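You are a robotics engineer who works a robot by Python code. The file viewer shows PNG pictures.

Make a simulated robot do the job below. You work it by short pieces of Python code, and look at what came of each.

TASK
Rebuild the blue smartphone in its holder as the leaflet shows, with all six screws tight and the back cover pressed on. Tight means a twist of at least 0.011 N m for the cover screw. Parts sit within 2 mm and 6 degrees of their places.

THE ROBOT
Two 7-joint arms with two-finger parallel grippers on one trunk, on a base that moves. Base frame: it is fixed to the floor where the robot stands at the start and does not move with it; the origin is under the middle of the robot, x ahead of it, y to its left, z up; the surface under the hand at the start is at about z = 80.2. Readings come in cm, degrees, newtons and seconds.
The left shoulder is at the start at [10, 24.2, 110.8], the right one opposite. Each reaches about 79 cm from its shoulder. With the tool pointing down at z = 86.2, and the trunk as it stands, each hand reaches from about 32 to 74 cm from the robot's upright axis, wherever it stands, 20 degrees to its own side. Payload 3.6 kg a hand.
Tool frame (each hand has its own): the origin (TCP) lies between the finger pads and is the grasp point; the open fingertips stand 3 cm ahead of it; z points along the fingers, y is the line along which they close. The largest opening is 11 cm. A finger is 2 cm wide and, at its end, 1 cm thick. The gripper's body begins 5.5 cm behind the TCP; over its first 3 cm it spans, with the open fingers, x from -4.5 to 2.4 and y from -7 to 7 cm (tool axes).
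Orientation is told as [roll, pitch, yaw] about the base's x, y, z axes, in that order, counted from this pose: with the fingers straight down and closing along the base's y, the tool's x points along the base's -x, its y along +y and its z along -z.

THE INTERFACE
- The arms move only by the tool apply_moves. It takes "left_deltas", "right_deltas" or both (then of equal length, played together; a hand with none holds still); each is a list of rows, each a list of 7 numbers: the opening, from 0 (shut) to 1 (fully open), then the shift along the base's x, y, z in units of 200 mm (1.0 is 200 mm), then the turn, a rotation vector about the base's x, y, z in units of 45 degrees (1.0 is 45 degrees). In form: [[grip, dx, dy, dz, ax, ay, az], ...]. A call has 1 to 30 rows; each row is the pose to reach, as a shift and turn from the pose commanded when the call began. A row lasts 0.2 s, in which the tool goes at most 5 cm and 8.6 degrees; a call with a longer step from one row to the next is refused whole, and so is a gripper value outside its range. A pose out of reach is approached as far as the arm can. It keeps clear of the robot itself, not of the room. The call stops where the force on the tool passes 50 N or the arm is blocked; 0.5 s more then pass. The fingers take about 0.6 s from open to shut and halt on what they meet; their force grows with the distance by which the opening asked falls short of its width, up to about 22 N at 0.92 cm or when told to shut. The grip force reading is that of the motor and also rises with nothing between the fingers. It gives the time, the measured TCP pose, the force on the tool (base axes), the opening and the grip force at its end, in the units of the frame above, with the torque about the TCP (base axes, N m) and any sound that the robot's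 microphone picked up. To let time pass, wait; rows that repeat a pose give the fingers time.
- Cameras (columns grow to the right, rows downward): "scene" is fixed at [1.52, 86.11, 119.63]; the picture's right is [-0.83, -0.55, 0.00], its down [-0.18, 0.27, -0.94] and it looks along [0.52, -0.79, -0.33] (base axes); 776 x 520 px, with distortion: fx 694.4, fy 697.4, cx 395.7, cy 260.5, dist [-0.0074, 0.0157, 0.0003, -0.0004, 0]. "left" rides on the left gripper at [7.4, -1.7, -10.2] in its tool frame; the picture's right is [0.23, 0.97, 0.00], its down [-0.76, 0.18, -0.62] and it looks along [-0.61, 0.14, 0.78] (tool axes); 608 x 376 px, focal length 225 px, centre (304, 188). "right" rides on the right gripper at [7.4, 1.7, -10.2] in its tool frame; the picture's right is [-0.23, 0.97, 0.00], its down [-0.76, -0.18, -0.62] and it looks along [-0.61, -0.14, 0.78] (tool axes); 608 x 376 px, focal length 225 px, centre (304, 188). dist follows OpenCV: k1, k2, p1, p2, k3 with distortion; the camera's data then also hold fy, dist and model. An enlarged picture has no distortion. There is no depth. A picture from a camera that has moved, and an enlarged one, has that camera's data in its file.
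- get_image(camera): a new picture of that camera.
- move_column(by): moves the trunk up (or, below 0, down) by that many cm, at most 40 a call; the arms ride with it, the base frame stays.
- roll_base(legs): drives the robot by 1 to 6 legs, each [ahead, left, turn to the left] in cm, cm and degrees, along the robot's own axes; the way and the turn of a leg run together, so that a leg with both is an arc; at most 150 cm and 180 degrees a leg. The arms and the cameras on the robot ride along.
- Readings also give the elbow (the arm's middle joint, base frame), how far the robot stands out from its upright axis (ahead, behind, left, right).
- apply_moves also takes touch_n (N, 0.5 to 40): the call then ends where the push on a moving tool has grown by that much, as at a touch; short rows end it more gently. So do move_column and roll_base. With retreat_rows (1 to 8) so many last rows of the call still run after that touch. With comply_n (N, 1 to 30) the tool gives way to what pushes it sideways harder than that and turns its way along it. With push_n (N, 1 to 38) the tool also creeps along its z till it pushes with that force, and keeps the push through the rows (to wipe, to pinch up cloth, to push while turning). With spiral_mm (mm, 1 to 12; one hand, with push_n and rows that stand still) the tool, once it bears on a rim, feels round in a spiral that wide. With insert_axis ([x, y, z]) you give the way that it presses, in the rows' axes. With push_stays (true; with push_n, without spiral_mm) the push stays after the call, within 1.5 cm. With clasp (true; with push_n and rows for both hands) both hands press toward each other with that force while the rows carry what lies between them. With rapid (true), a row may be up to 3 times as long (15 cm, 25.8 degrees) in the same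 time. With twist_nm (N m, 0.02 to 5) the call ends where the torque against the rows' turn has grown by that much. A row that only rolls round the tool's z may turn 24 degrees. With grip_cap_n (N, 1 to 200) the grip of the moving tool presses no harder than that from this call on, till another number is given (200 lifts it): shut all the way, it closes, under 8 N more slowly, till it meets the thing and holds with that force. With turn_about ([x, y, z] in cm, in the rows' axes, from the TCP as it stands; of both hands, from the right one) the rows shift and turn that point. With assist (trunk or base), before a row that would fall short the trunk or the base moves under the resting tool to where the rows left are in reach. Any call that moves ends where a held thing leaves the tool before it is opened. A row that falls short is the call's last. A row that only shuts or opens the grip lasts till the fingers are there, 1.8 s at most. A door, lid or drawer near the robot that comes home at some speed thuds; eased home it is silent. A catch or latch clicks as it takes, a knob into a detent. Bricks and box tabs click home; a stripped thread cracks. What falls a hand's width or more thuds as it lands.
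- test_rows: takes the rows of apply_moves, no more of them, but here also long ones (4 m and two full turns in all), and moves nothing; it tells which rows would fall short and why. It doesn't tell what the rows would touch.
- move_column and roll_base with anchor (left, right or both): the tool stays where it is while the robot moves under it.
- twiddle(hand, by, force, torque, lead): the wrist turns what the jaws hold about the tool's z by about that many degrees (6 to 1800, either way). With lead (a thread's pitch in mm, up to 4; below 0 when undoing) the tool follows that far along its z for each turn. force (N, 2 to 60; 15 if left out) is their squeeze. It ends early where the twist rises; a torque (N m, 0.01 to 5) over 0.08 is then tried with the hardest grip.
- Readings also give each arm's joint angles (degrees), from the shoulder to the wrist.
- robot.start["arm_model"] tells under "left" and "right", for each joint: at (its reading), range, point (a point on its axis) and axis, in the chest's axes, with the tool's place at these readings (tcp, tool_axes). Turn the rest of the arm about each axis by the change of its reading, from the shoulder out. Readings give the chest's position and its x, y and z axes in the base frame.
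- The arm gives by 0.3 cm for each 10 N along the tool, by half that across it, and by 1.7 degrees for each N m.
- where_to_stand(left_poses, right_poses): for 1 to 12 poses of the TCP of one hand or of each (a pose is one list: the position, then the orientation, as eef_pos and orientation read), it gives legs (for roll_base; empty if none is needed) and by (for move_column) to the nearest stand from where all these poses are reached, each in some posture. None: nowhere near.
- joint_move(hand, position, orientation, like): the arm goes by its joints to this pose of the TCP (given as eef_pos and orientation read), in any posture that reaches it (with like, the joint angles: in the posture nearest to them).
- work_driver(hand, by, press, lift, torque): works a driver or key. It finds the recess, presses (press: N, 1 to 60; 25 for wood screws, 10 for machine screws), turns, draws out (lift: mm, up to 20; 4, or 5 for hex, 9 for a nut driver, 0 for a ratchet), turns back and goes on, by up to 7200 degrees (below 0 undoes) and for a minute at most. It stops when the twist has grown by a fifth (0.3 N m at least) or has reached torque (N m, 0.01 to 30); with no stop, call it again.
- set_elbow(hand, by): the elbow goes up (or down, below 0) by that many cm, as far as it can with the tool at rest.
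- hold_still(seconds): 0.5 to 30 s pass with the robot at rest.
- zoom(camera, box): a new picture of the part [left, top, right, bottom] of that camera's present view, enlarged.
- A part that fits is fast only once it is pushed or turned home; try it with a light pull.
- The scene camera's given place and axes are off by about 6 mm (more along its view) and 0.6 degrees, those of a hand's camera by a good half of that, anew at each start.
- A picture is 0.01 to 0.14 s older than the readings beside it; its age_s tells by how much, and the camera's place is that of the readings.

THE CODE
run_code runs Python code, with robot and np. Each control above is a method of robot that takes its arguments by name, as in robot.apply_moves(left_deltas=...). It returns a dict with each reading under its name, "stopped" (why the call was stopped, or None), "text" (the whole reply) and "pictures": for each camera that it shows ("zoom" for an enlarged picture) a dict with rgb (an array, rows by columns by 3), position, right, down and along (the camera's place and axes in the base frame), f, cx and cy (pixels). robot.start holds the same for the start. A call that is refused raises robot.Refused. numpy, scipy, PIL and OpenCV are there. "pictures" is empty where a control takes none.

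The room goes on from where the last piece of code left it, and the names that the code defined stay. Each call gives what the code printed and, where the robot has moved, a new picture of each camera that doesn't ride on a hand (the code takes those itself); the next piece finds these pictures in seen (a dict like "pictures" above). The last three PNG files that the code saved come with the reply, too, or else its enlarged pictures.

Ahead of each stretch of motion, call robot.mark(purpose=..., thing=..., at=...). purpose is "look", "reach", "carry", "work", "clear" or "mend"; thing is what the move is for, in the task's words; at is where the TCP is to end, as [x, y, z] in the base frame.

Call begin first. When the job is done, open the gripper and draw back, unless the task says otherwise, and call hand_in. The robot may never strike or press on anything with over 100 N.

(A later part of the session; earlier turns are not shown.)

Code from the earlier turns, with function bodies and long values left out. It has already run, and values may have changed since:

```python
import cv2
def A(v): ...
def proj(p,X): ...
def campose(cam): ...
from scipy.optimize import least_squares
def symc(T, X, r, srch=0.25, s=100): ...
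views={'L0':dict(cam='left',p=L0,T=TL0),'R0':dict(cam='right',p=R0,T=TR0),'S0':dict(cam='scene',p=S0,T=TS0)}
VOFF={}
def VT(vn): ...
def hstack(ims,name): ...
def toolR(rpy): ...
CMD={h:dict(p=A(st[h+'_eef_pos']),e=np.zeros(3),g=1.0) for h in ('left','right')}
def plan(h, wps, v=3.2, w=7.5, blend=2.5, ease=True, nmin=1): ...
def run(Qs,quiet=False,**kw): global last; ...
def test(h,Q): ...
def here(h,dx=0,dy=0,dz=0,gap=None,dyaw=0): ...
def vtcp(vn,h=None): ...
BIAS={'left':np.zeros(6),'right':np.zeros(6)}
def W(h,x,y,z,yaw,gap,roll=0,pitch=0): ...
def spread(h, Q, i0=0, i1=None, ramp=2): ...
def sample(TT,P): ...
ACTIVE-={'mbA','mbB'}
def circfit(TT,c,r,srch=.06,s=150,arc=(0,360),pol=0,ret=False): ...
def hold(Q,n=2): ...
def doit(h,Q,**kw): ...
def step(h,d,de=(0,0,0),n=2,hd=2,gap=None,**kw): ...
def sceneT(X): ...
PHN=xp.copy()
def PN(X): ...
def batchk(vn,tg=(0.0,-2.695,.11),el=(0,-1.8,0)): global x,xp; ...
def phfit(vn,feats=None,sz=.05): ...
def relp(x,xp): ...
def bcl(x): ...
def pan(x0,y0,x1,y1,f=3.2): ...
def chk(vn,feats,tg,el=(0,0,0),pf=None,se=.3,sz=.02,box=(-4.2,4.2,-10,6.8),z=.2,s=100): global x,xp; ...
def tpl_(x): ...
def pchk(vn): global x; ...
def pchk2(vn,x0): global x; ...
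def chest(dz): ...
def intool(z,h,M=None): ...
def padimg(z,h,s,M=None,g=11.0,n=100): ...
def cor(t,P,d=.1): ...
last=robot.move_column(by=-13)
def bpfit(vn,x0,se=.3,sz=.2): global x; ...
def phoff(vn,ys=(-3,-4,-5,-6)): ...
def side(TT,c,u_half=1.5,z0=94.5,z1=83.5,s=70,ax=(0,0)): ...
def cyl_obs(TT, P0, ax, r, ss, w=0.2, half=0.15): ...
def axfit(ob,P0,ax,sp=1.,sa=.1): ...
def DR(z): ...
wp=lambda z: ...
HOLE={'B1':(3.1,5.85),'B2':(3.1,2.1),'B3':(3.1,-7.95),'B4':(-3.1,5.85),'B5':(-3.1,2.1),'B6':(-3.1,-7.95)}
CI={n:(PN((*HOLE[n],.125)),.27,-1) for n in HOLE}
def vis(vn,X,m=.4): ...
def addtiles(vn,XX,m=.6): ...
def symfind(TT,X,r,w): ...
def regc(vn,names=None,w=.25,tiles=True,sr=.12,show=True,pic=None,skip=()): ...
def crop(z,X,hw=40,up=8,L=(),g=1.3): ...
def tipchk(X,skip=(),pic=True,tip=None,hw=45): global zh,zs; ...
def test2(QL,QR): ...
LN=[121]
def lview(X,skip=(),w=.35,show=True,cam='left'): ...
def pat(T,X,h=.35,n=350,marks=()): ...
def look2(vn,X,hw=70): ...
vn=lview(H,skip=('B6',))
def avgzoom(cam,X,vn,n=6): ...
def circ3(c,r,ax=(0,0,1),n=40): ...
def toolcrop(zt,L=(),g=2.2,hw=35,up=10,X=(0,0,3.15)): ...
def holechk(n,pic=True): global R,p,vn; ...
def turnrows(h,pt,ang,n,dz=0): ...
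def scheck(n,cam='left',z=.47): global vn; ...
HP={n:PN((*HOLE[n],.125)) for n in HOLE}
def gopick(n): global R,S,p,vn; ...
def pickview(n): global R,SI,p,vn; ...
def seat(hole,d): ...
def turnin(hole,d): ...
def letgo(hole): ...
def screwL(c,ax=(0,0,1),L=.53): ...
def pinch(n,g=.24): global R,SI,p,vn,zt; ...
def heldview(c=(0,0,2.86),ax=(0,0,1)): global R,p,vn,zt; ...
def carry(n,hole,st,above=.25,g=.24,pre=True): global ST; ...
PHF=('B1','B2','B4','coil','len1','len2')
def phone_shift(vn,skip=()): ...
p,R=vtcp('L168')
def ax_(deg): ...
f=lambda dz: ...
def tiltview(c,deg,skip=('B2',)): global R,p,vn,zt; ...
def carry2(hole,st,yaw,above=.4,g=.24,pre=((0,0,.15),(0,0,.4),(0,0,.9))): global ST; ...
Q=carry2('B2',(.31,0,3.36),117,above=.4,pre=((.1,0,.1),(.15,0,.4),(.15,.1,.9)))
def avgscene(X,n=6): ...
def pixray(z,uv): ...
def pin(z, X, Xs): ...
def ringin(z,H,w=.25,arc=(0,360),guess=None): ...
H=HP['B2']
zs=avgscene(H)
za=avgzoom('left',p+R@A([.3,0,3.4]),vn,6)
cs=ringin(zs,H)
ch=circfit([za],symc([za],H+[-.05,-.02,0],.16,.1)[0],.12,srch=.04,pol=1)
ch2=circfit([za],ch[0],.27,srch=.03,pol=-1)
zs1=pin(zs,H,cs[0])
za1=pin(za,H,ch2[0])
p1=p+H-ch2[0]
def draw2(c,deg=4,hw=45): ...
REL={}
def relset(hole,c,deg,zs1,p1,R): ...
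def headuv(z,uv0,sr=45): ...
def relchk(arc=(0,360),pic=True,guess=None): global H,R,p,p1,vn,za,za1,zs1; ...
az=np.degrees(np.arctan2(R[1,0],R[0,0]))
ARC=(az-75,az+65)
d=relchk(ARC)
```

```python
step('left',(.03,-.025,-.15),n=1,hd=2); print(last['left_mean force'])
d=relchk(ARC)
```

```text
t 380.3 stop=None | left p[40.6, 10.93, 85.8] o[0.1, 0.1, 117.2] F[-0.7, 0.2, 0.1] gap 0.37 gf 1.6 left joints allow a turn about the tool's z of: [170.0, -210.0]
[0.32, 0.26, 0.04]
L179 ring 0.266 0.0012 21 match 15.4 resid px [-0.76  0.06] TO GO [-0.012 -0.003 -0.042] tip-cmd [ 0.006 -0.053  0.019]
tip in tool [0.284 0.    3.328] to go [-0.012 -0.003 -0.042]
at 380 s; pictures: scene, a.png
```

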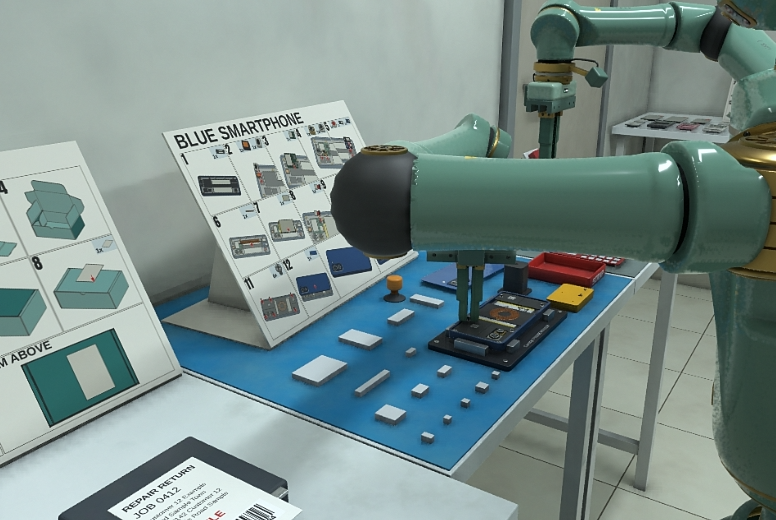

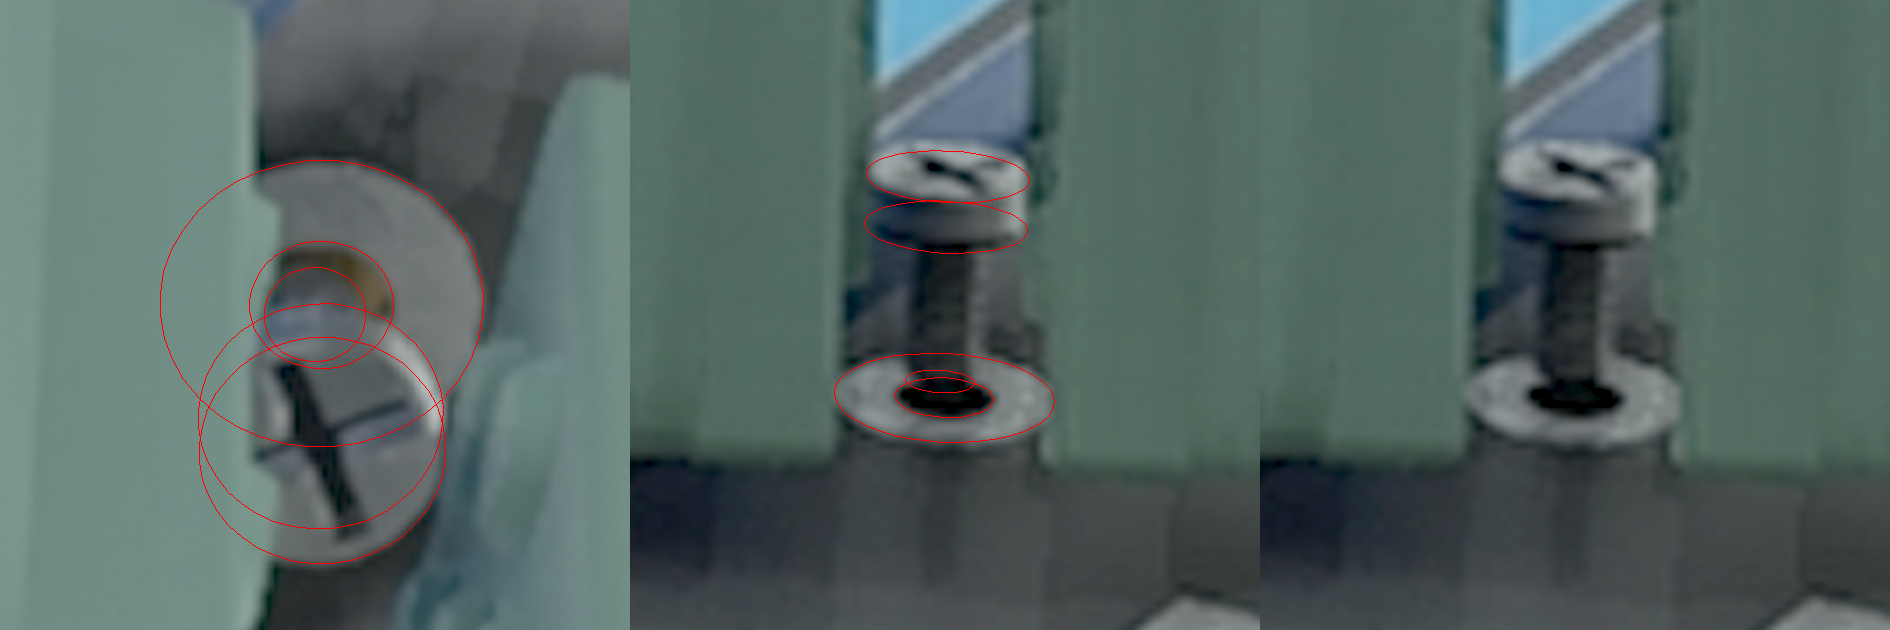

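```python
step('left',(-.005,0,-.17),n=2,hd=2); print(last['left_mean force'],last.get('heard'))
d=relchk(ARC)
```

```text
t 381.2 stop=None | left p[40.62, 10.97, 85.67] o[0.1, 0.1, 117.2] F[-1.0, 0.4, 1.1] gap 0.37 gf 1.9 left joints allow a turn about the tool's z of: [170.0, -210.0]
[-0.34, 0.34, 1.04] None
L180 ring 0.266 0.0019 21 match 18.2 resid px [-0.81  0.07] TO GO [ 0.001 -0.01   0.129] tip-cmd [-0.001 -0.046  0.018]
tip in tool [0.284 0.    3.328] to go [ 0.001 -0.01   0.129]
at 381 s; pictures: scene, a.png
```

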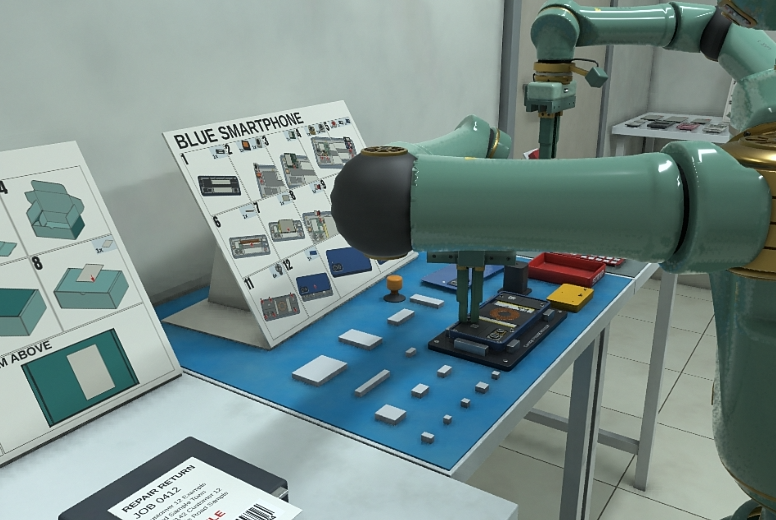

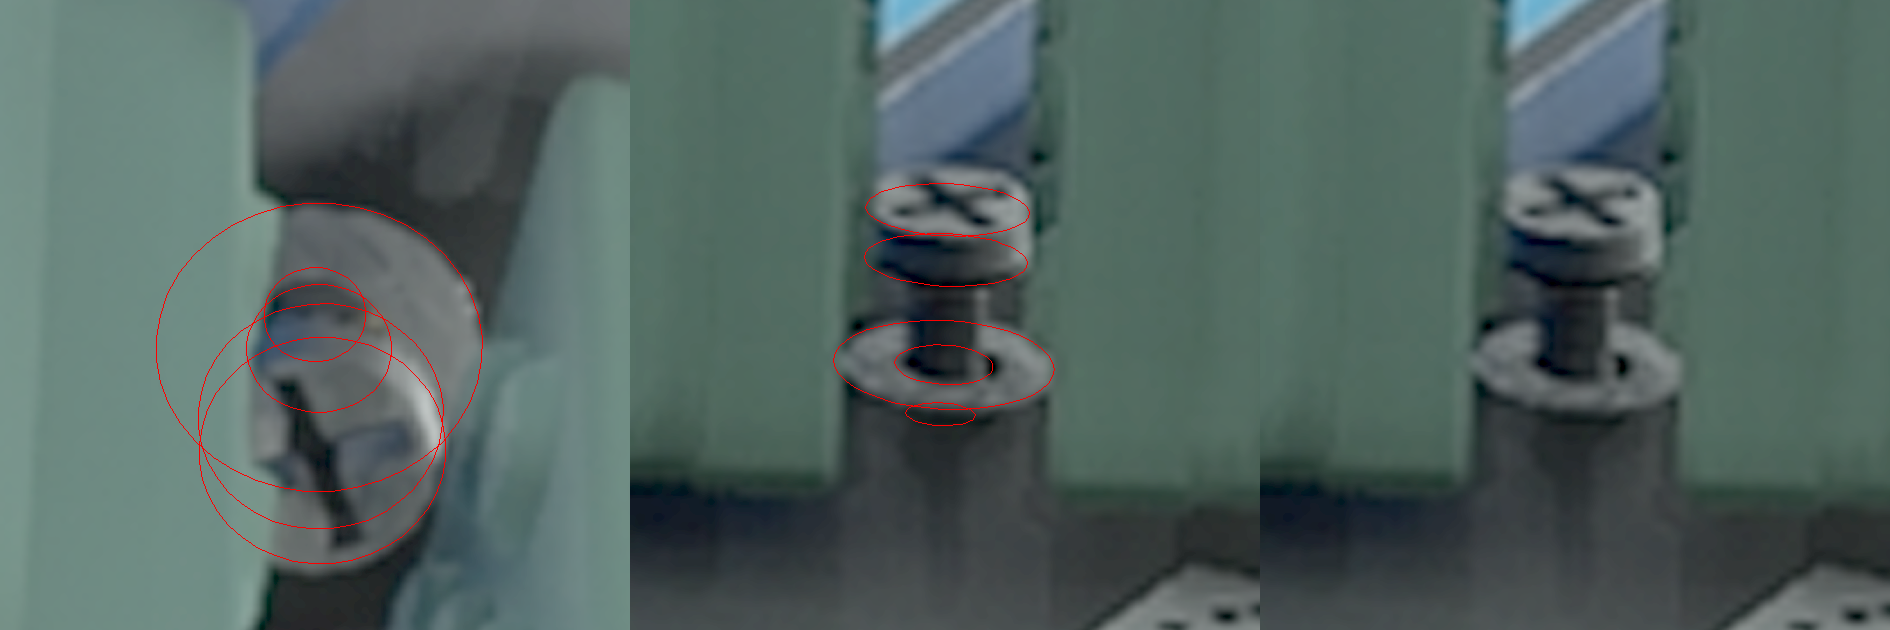

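```python
ST=A([.31,0,3.33]); h='left'; robot.mark(purpose='work',thing='screw',at=CMD[h]['p'].tolist())
Q=hold(turnrows(h,ST,-150,10,dz=0),1); t=test(h,Q); print(t)
assert 'every row' in t
run({h:Q},rapid=True); print(last['left_ft_torque'],last.get('heard'),last.get('left_mean force'))
H=HP['B2']; vn=lview(H,skip=PHF); p,R=vtcp(vn); za=avgzoom('left',p+R@A([.3,0,3.3]),vn,4)
hstack([crop(za,p+R@A([.3,0,3.2]),hw=45,up=7,g=2),crop(avgscene(H,3),H,hw=105,up=3,g=1.8)],'a.png')
```

```text
every row is in reach
t 383.6 stop=None | left p[40.91, 10.64, 85.72] o[0.0, 0.2, -32.9] F[0.6, 1.8, 1.8] gap 0.37 gf 2.5 left joints allow a turn about the tool's z of: [10.0, -360.0]
[0.05, 0.02, 0.01] None None
L181 {'HS1': 0.13, 'HS3': 0.06, 'HS4': 0.13, 'H1': 0.04, 'H4': 0.03, 'H2': 0.05, 'H3': 0.14} tcp [40.853 10.575 85.708] [ -0.33   0.24 -32.66] minus cmd [-0.046  0.032 -0.005]
at 384 s; pictures: scene, a.png
```

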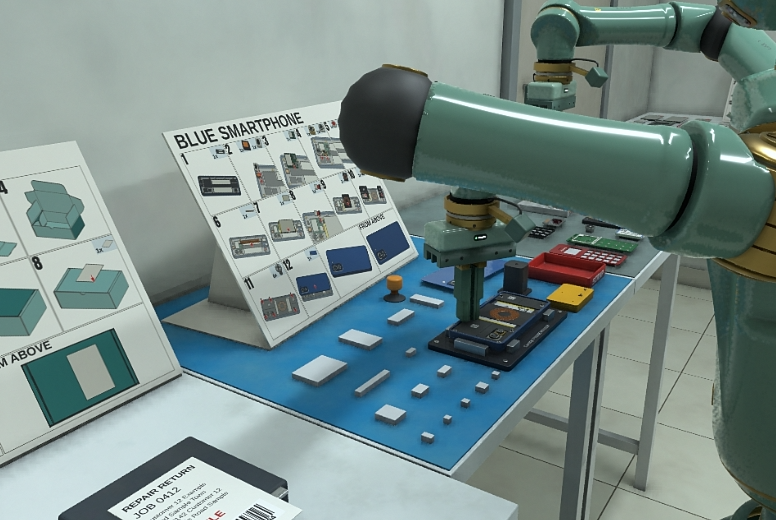

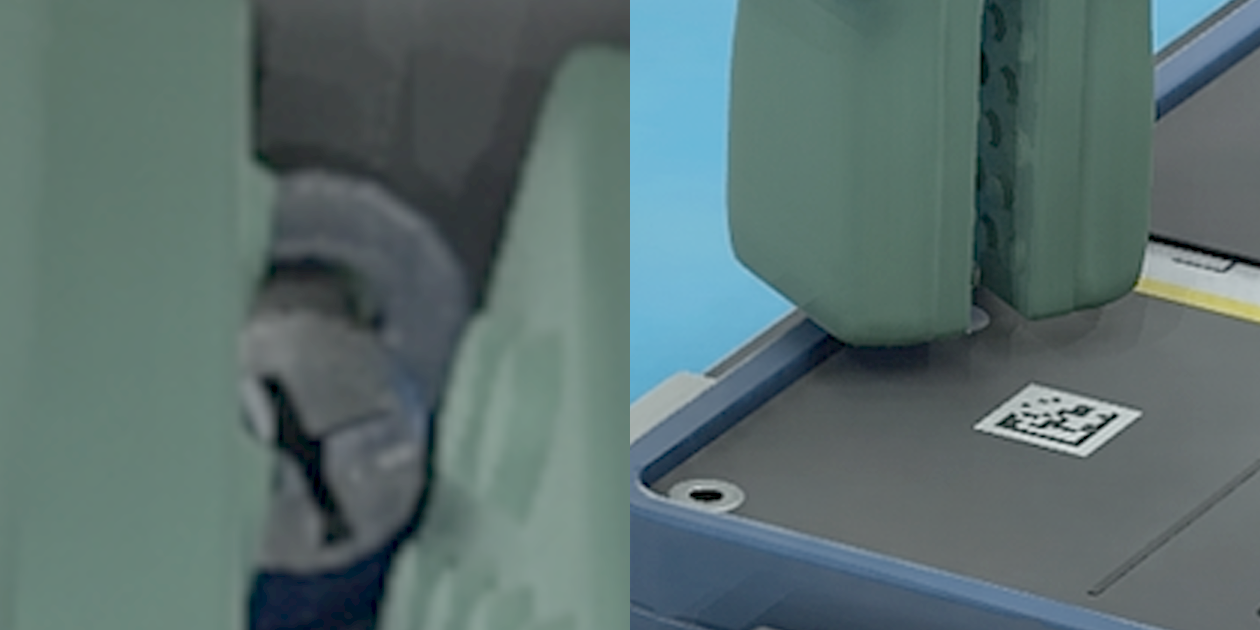

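```python
h='left'; robot.mark(purpose='clear',thing='screw',at=(CMD[h]['p']+[0,0,1.2]).tolist())
run({h:A([here(h,0,0,.04,gap=1.15),here(h,0,0,.3,gap=1.15),here(h,0,0,.8,gap=1.15),here(h,0,0,1.2,gap=1.15)])}); print(last.get('heard'))
H=HP['B2']; vn=lview(H,skip=PHF); out=phone_shift(vn,skip=('B2',))
zs=avgscene(H); zs['position']=REL['zs']['position']; za=avgzoom('left',H,vn,4)
L=[circ3(H,.27),circ3(PN((*HOLE['B2'],.44)),.2)]
hstack([crop(za,H+[0,0,.15],hw=45,up=7,g=1.6),crop(zs,H+[0,0,.15],hw=21,up=15,g=1.6),crop(zs,H+[0,0,.15],hw=21,up=15,g=1.6,L=L)],'a.png')
```

```text
t 384.9 stop=None | left p[40.83, 10.55, 86.95] o[-0.1, 0.3, -32.9] F[0.6, 0.6, -0.1] gap 1.15 gf 0.0 left joints allow a turn about the tool's z of: [10.0, -360.0]
None
L182 {'HS1': 0.06, 'HS3': 0.11, 'HS4': 0.06, 'H1': 0.02, 'H4': 0.03, 'H2': 0.03, 'H3': 0.05} tcp [40.778 10.522 86.806] [ -0.23   0.38 -33.02] minus cmd [-0.122 -0.021 -0.107]
L182 {'HS1': 0.06, 'HS3': 0.11, 'HS4': 0.06, 'H1': 0.02, 'H4': 0.03, 'H2': 0.03, 'H3': 0.05} tcp [40.778 10.522 86.806] [ -0.23   0.38 -33.02] minus cmd [-0.121 -0.02  -0.107]
B1 [-0.076  0.017] 0.269 0.0014 60
at 385 s; pictures: scene, a.png
```

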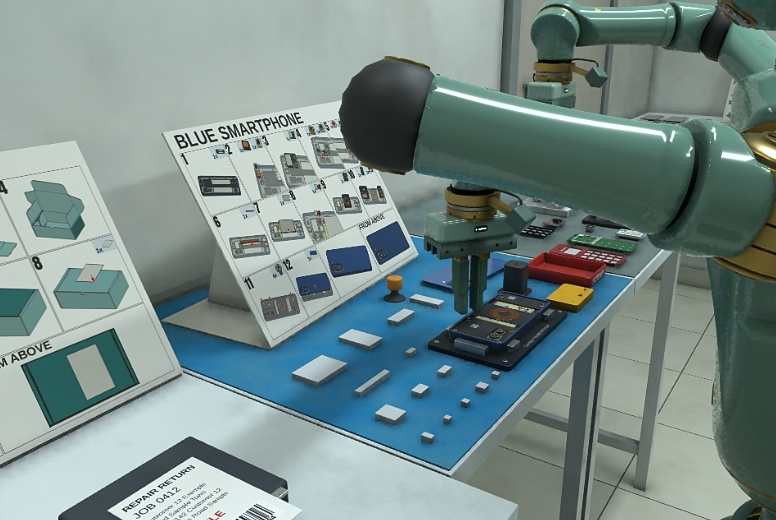

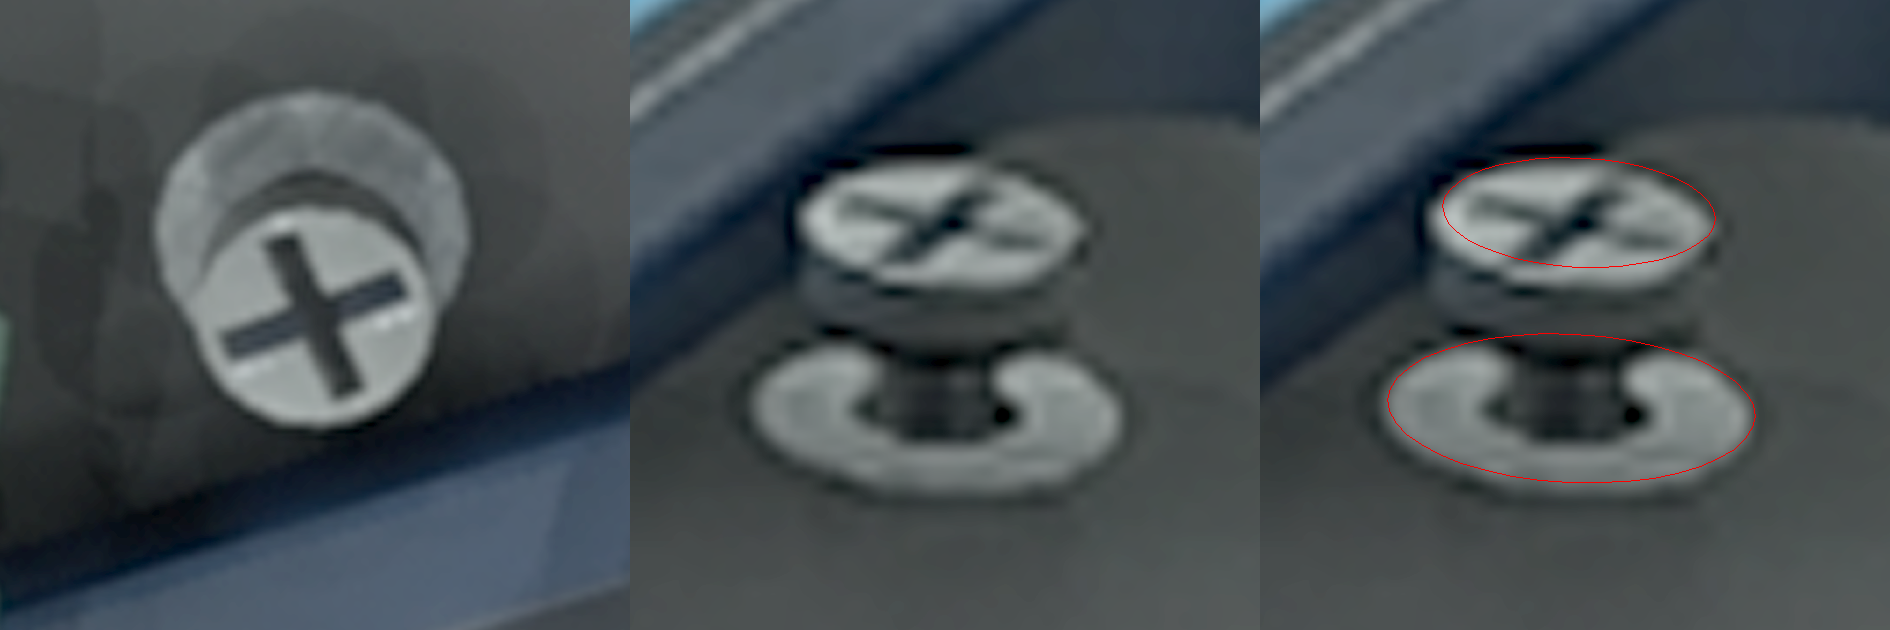

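```python
CI.pop('B2'); dsh=A([-.058,.005,0])
PHN[:3]=A(PHN[:3])+dsh
for n in HP: HP[n]=PN((*HOLE[n],.125))
for n in PHF:
    if n in CI: X,r,pol=CI[n]; CI[n]=(A(HP[n]) if n in HP else X+dsh,r,pol)
print(PHN,HP['B1'],CI['B1'])
def syaw(X): v=A(X)-A([1.52,86.11,119.63]); return np.degrees(np.arctan2(-v[1],-v[0]))
BIAS['left'][:3]=[.17,.03,.02]
n='S6'; S=CI[n][0]; yw=syaw(S); robot.mark(purpose='reach',thing='screw',at=[S[0],S[1],84.6])
f=lambda dz:W('left',S[0],S[1],81.7+2.885+dz,yw,1.15)
c=CMD['left']['p']; u=(S-c)[:2]; u/=np.linalg.norm(u)
Q=plan('left',[np.r_[c[:2]+u*1.2,87.6,here('left')[3:6],1.15],np.r_[f(2.6)[:2]-u*.8,f(2.6)[2:]],f(.7)],blend=1.5); Q=spread('left',Q,0,len(Q)-1)
Q=np.concatenate([Q,[f(.45),f(.3),f(.3),f(.3)]]); print(len(Q),yw); doit('left',Q)
vn=lview(S,skip=(n,)); p,R=vtcp(vn); X0,q=symc(VT(vn),S,.22,.15); print('screw in tool',np.round(R.T@(S-p),3),'seen',np.round(X0-S,3),round(q,2))
za=avgzoom('left',S,vn,3); hstack([crop(za,S,hw=63,up=5,g=1.7),crop(avgscene(S,3),S,hw=63,up=5,g=1.6)],'a.png')
```

```text
[37.4663386   8.59079347 82.406       0.          0.         -0.19574678] [40.58630656 14.43016843 82.531     ] (array([40.58630656, 14.43016843, 82.531     ]), 0.27, -1)
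26 107.48439512285513
t 390.2 stop=None | left p[32.21, -10.99, 84.74] o[0.3, 0.4, 107.7] F[0.1, -0.4, 0.3] gap 1.15 gf 0.1 left joints allow a turn about the tool's z of: [180.0, -190.0]
L183 {'HS3': 0.06, 'H1': 0.06, 'H2': 0.02, 'H3': 0.03} tcp [ 32.032 -10.972  84.787] [  0.13   0.23 107.42] minus cmd [-0.252  0.012 -0.118]
screw in tool [ 0.052 -0.073  3.087] seen [-0.001  0.004  0.   ] 0.75
at 390 s; pictures: scene, a.png
```

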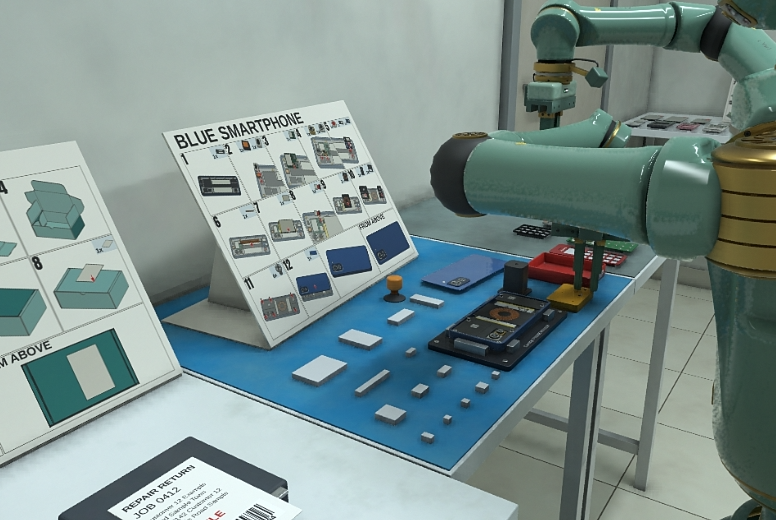

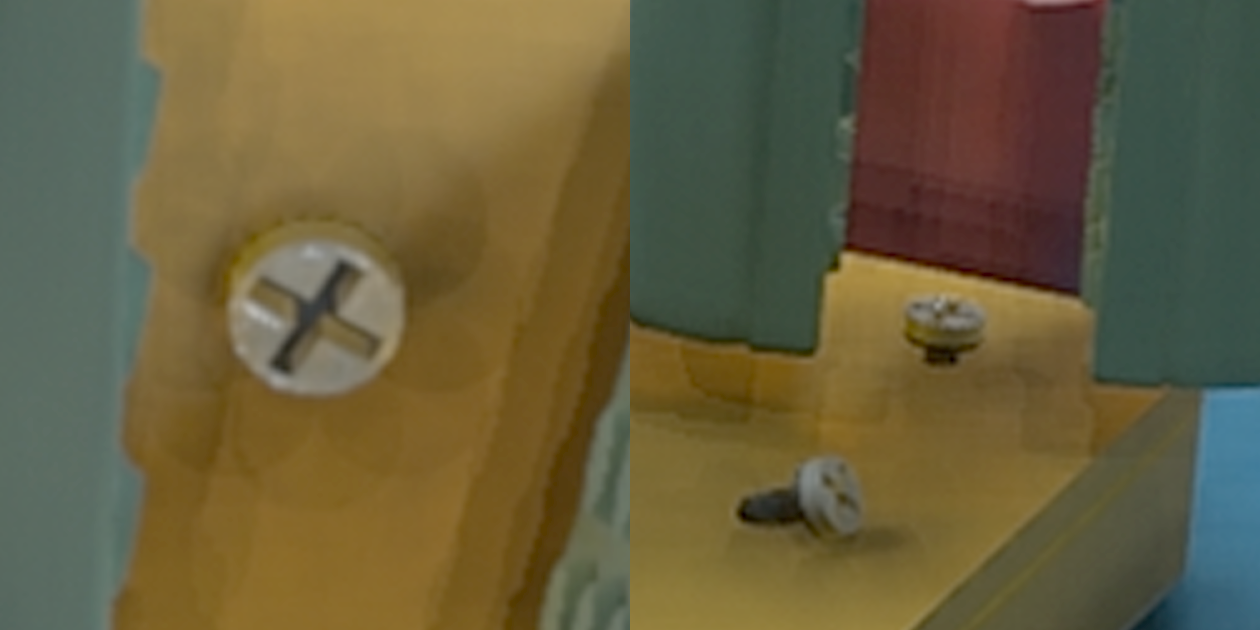

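```python
d=R@A([0,-.06,0]); step('left',(d[0],d[1],-.27),n=2,hd=2); print(last['left_mean force'])
vn=lview(S,skip=(n,)); p,R=vtcp(vn); print('screw in tool',np.round(R.T@(S-p),3))
za=avgzoom('left',S,vn,3); hstack([crop(za,S,hw=63,up=5,g=1.7),crop(avgscene(S,3),S,hw=63,up=5,g=1.6)],'a.png')
```

```text
t 391.1 stop=None | left p[32.3, -10.96, 84.55] o[0.3, 0.4, 107.7] F[0.2, -0.2, -0.2] gap 1.15 gf 0.1 left joints allow a turn about the tool's z of: [180.0, -190.0]
[0.52, 0.29, -0.14]
L184 {'HS3': 0.04, 'HS4': 0.11, 'H1': 0.1, 'H4': 0.24, 'H2': 0.04, 'H3': 0.02} tcp [ 32.079 -10.948  84.603] [8.0000e-02 3.1000e-01 1.0739e+02] minus cmd [-0.262  0.018 -0.032]
screw in tool [ 0.058 -0.018  2.904]
at 391 s; pictures: scene, a.png
```

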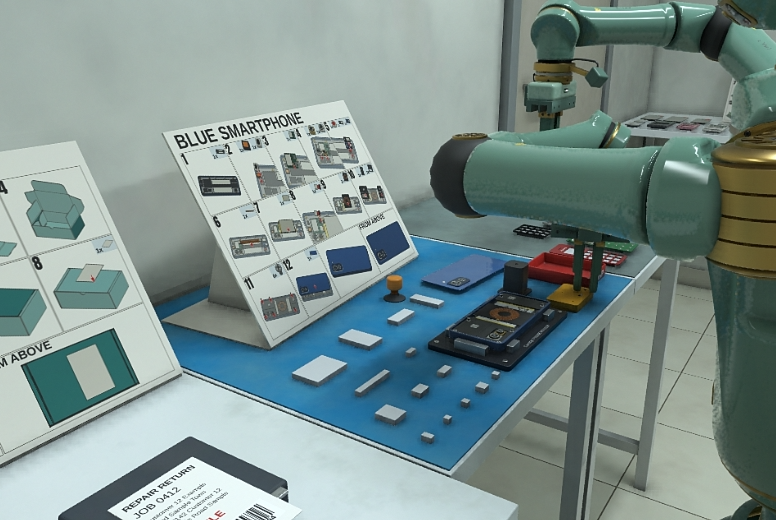

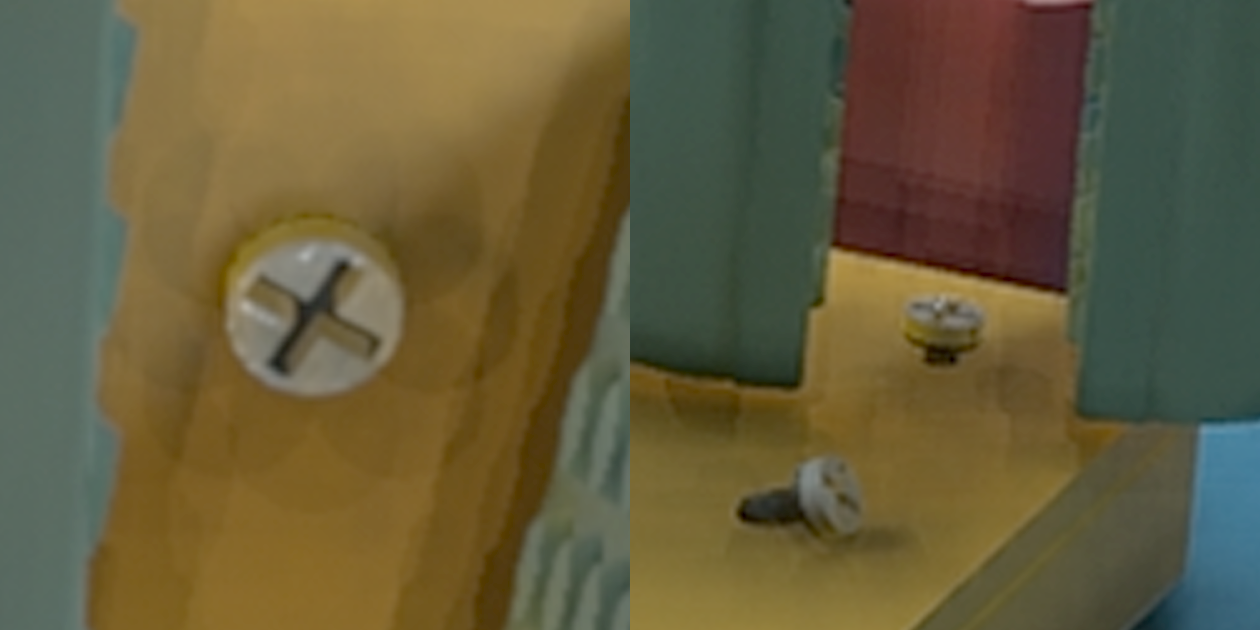

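```python
run({'left':A([here('left',0,0,-.04),here('left',0,0,-.04,gap=.24),here('left',0,0,-.04,gap=.24)])}); print(last.get('left_mean force'))
vn=lview(S,skip=(n,)); p,R=vtcp(vn); SI=R.T@(S-p); print('block axis / head top in tool',np.round(SI,3))
zt=intool(avgzoom('left',p+R@A([0,0,3.2]),vn,4),'left')
hstack([toolcrop(zt,hw=35,up=9,g=1.7),toolcrop(zt,screwL((SI[0],0,SI[2])),hw=35,up=9,g=1.7),crop(avgscene(S,3),S,hw=35,up=9,g=1.8)],'a.png')
```

```text
t 392.6 stop=None | left p[32.26, -11.0, 84.53] o[0.0, 0.2, 107.5] F[-0.2, 0.0, 0.3] gap 0.34 gf 3.9 left joints allow a turn about the tool's z of: [180.0, -190.0]
[0.02, -0.1, 0.35]
L185 {'HS3': 0.05, 'H1': 0.06, 'H4': 0.08, 'H2': 0.04, 'H3': 0.02} tcp [ 32.079 -10.98   84.554] [-1.2000e-01  8.0000e-02  1.0745e+02] minus cmd [-0.262 -0.014 -0.041]
block axis / head top in tool [ 0.039 -0.017  2.855]
at 393 s; pictures: scene, a.png
```

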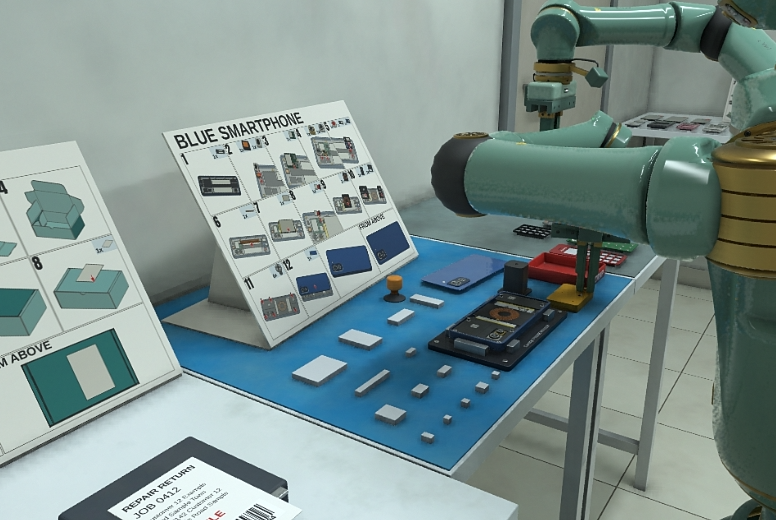

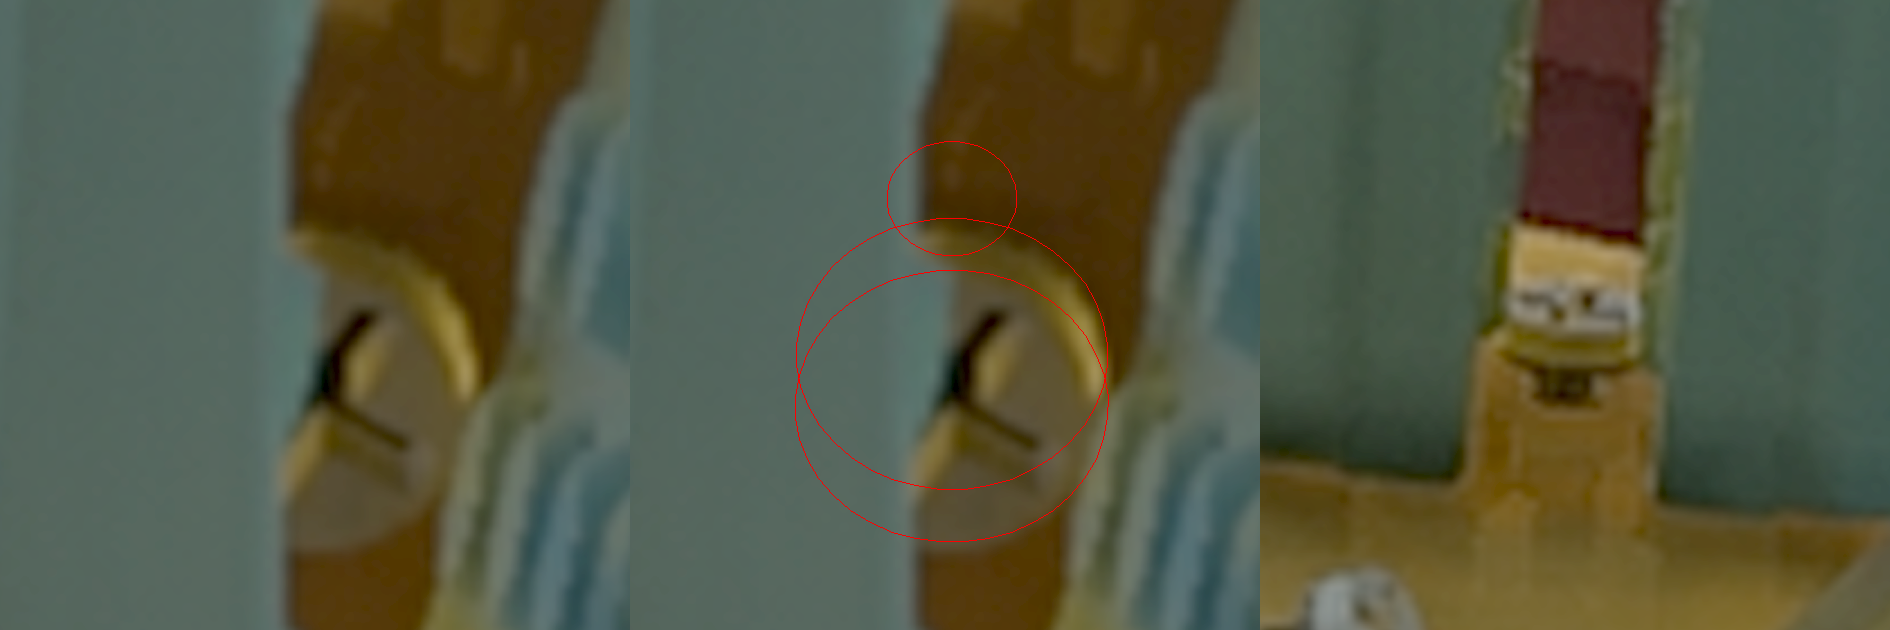

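```python
X=CI.pop('S6')[0]; ACTIVE.discard('S6'); CI['H6']=(A([X[0],X[1],81.445]),.093,1)
BIAS['left'][:3]=[.055,.06,.0]
hole='B1'; H=HP[hole]; zs=avgscene(H); cs=ringin(zs,H,arc=(170,420)); print('scene ring',cs[0]-H,cs[1:]); ZS0=pin(zs,H,cs[0])
hstack([crop(ZS0,H,hw=21,up=15,g=1.6,L=[circ3(H,.27),circ3(H,.12)])],'b.png')
Q=carry2(hole,(.035,0,3.385),syaw(H),above=.3); doit('left',Q)
vn=lview(H,skip=PHF,show=False); p,R=vtcp(vn); za=avgzoom('left',p+R@A([0,0,3.4]),vn,6); zs1=avgscene(H); zs1['position']=ZS0['position']
az=np.degrees(np.arctan2(R[1,0],R[0,0])); ARC=(az-75,az+65)
def ringhand(za,H,arc):
    th=np.radians(np.arange(arc[0],arc[1],6.)); U=np.c_[np.cos(th),np.sin(th),0*th]; gs=np.arange(-.3,.301,.02); G=A([[x,y,0] for x in gs for y in gs])+H
    Vi,_=sample([za],G[:,None]+U*.245); Vo,_=sample([za],G[:,None]+U*.295); sc=np.clip(np.sqrt(Vi.min(-1)+5)-np.sqrt(Vo.min(-1)+5),-.3,1.5).mean(1)
    return circfit([za],G[sc.argmax()],.266,srch=.035,pol=-1,arc=arc)
ch2=ringhand(za,H,ARC); print('hand ring',ch2[0]-H,ch2[1:]); za1=pin(za,H,ch2[0]); p1=p+H-ch2[0]
draw2((.035,0,2.855),0)
```

```text
scene ring [ 0.00523775 -0.02175402  0.        ] (np.float64(0.2700190634260417), 0.0022565627556203616, 37)
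t 396.4 stop=None | left p[40.61, 14.57, 86.17] o[-0.1, 0.3, 118.6] F[0.6, -0.3, -0.6] gap 0.37 gf 3.1 left joints allow a turn about the tool's z of: [160.0, -210.0]
L186 nothing found
hand ring [ 0.07692722 -0.13292246  0.        ] (np.float64(0.26599800923151695), 0.0024183586501918264, 23)
tip in tool [0.035 0.    3.385] to go [ 0.008  0.06  -0.264]
at 396 s; pictures: scene, b.png, a.png
```

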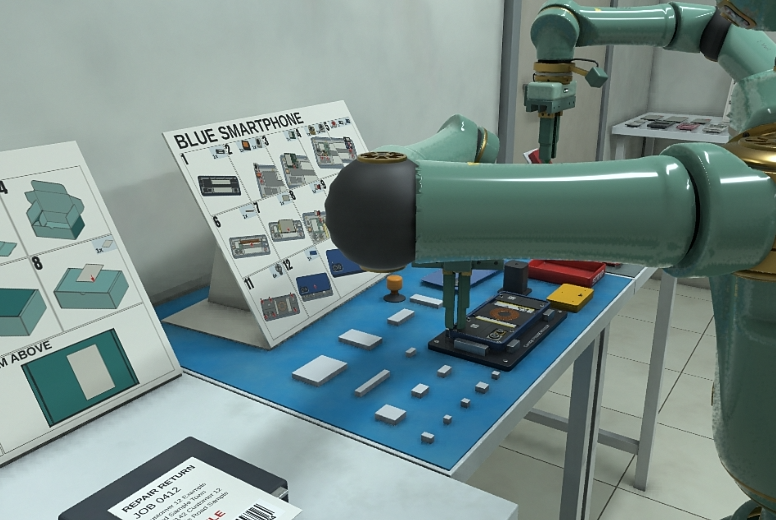

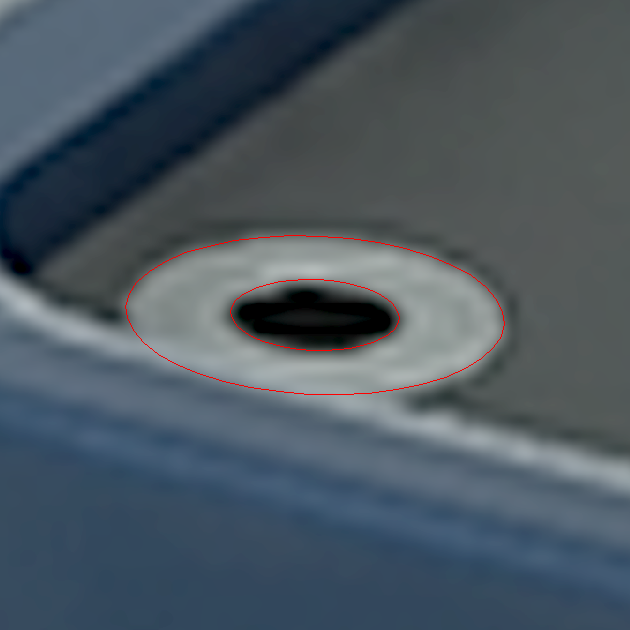

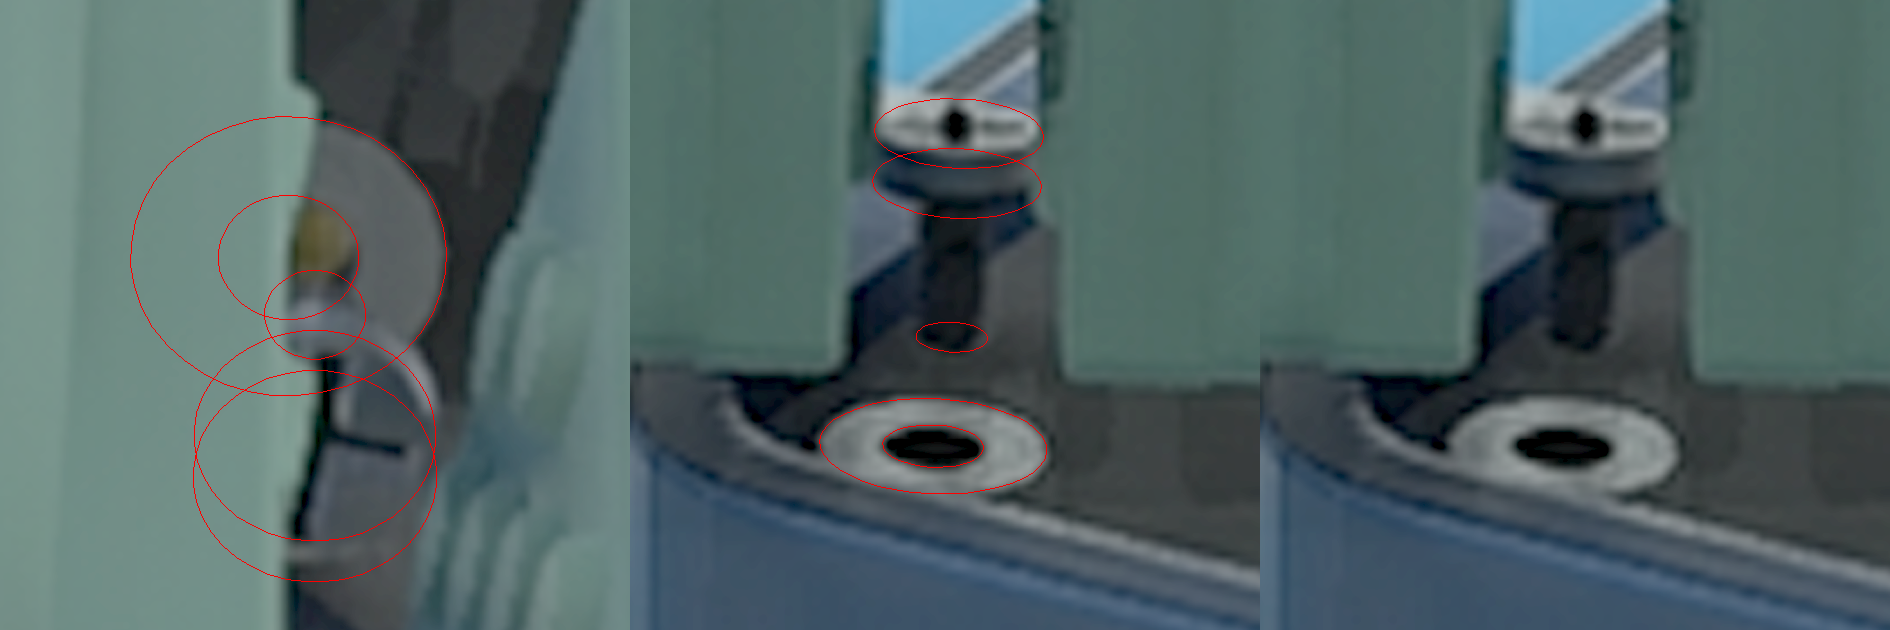

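```python
relset(hole,(.07,0,2.85),4.5,zs1,p1,R)
d=relchk(ARC,pic=False)
step('left',(d[0],d[1]*.8,d[2]+.05),n=2,hd=2); print(last['left_mean force'])
d=relchk(ARC)
```

```text
L187 ring 0.266 0.0025 19 match 3.0 resid px [0. 0.] TO GO [ 0.015  0.053 -0.271] tip-cmd [-0.065 -0.124 -0.036]
t 397.3 stop=None | left p[40.48, 14.37, 85.96] o[-0.1, 0.2, 118.6] F[-0.3, 0.1, 0.4] gap 0.37 gf 3.0 left joints allow a turn about the tool's z of: [160.0, -210.0]
[-0.01, -0.46, -0.55]
L188 ring 0.266 0.0013 19 match 7.7 resid px [ 0.76 -0.06] TO GO [ 0.063  0.027 -0.088] tip-cmd [-0.127 -0.14   0.002]
tip in tool [0.028 0.    3.378] to go [ 0.063  0.027 -0.088]
at 397 s; pictures: scene, a.png
```

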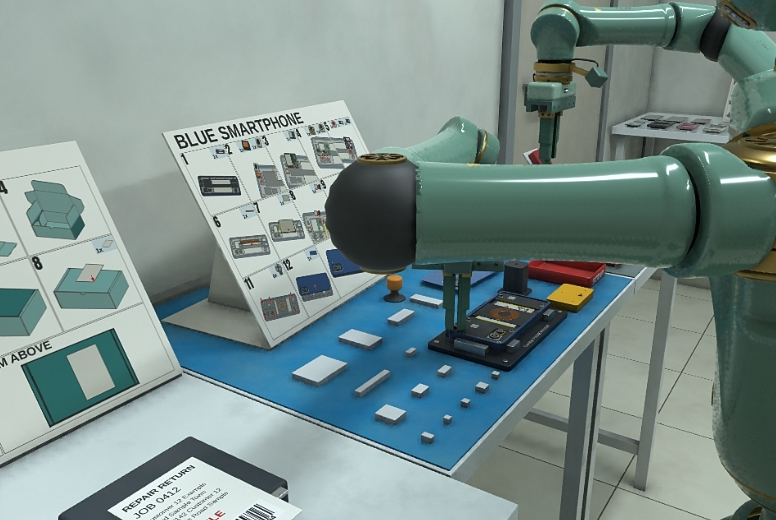

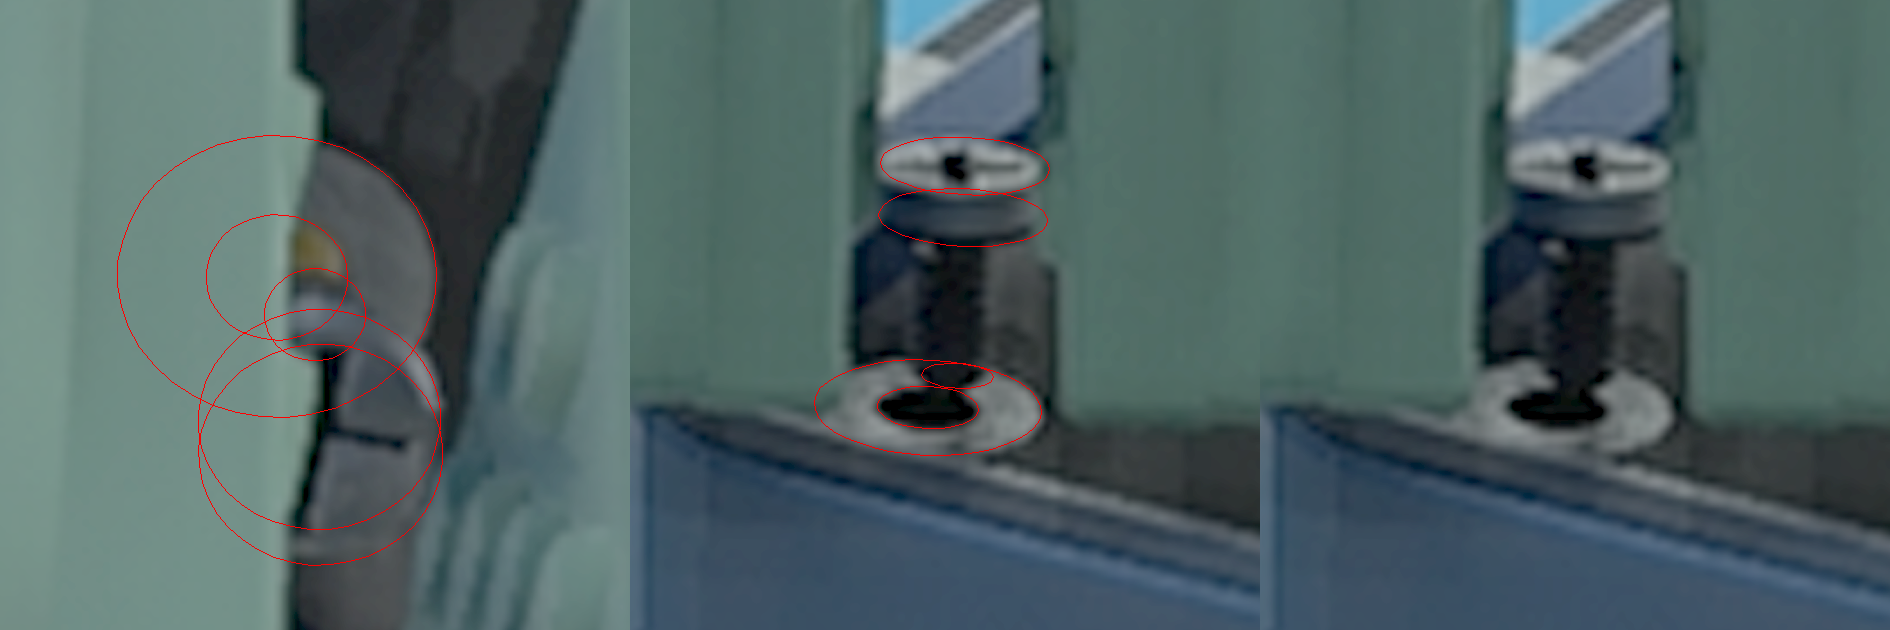

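```python
step('left',(.048,.017,-.055),n=1,hd=2); print(last['left_mean force'])
d=relchk(ARC)
```

```text
t 398.2 stop=None | left p[40.72, 14.5, 85.87] o[-0.1, 0.2, 118.6] F[0.3, -0.1, -0.1] gap 0.37 gf 3.0 left joints allow a turn about the tool's z of: [160.0, -210.0]
[0.47, 0.21, 0.02]
L189 ring 0.266 0.0017 19 match 6.3 resid px [ 0.55 -0.05] TO GO [-0.005 -0.04  -0.026] tip-cmd [-0.107 -0.09  -0.005]
tip in tool [0.028 0.    3.378] to go [-0.005 -0.04  -0.026]
at 398 s; pictures: scene, a.png
```

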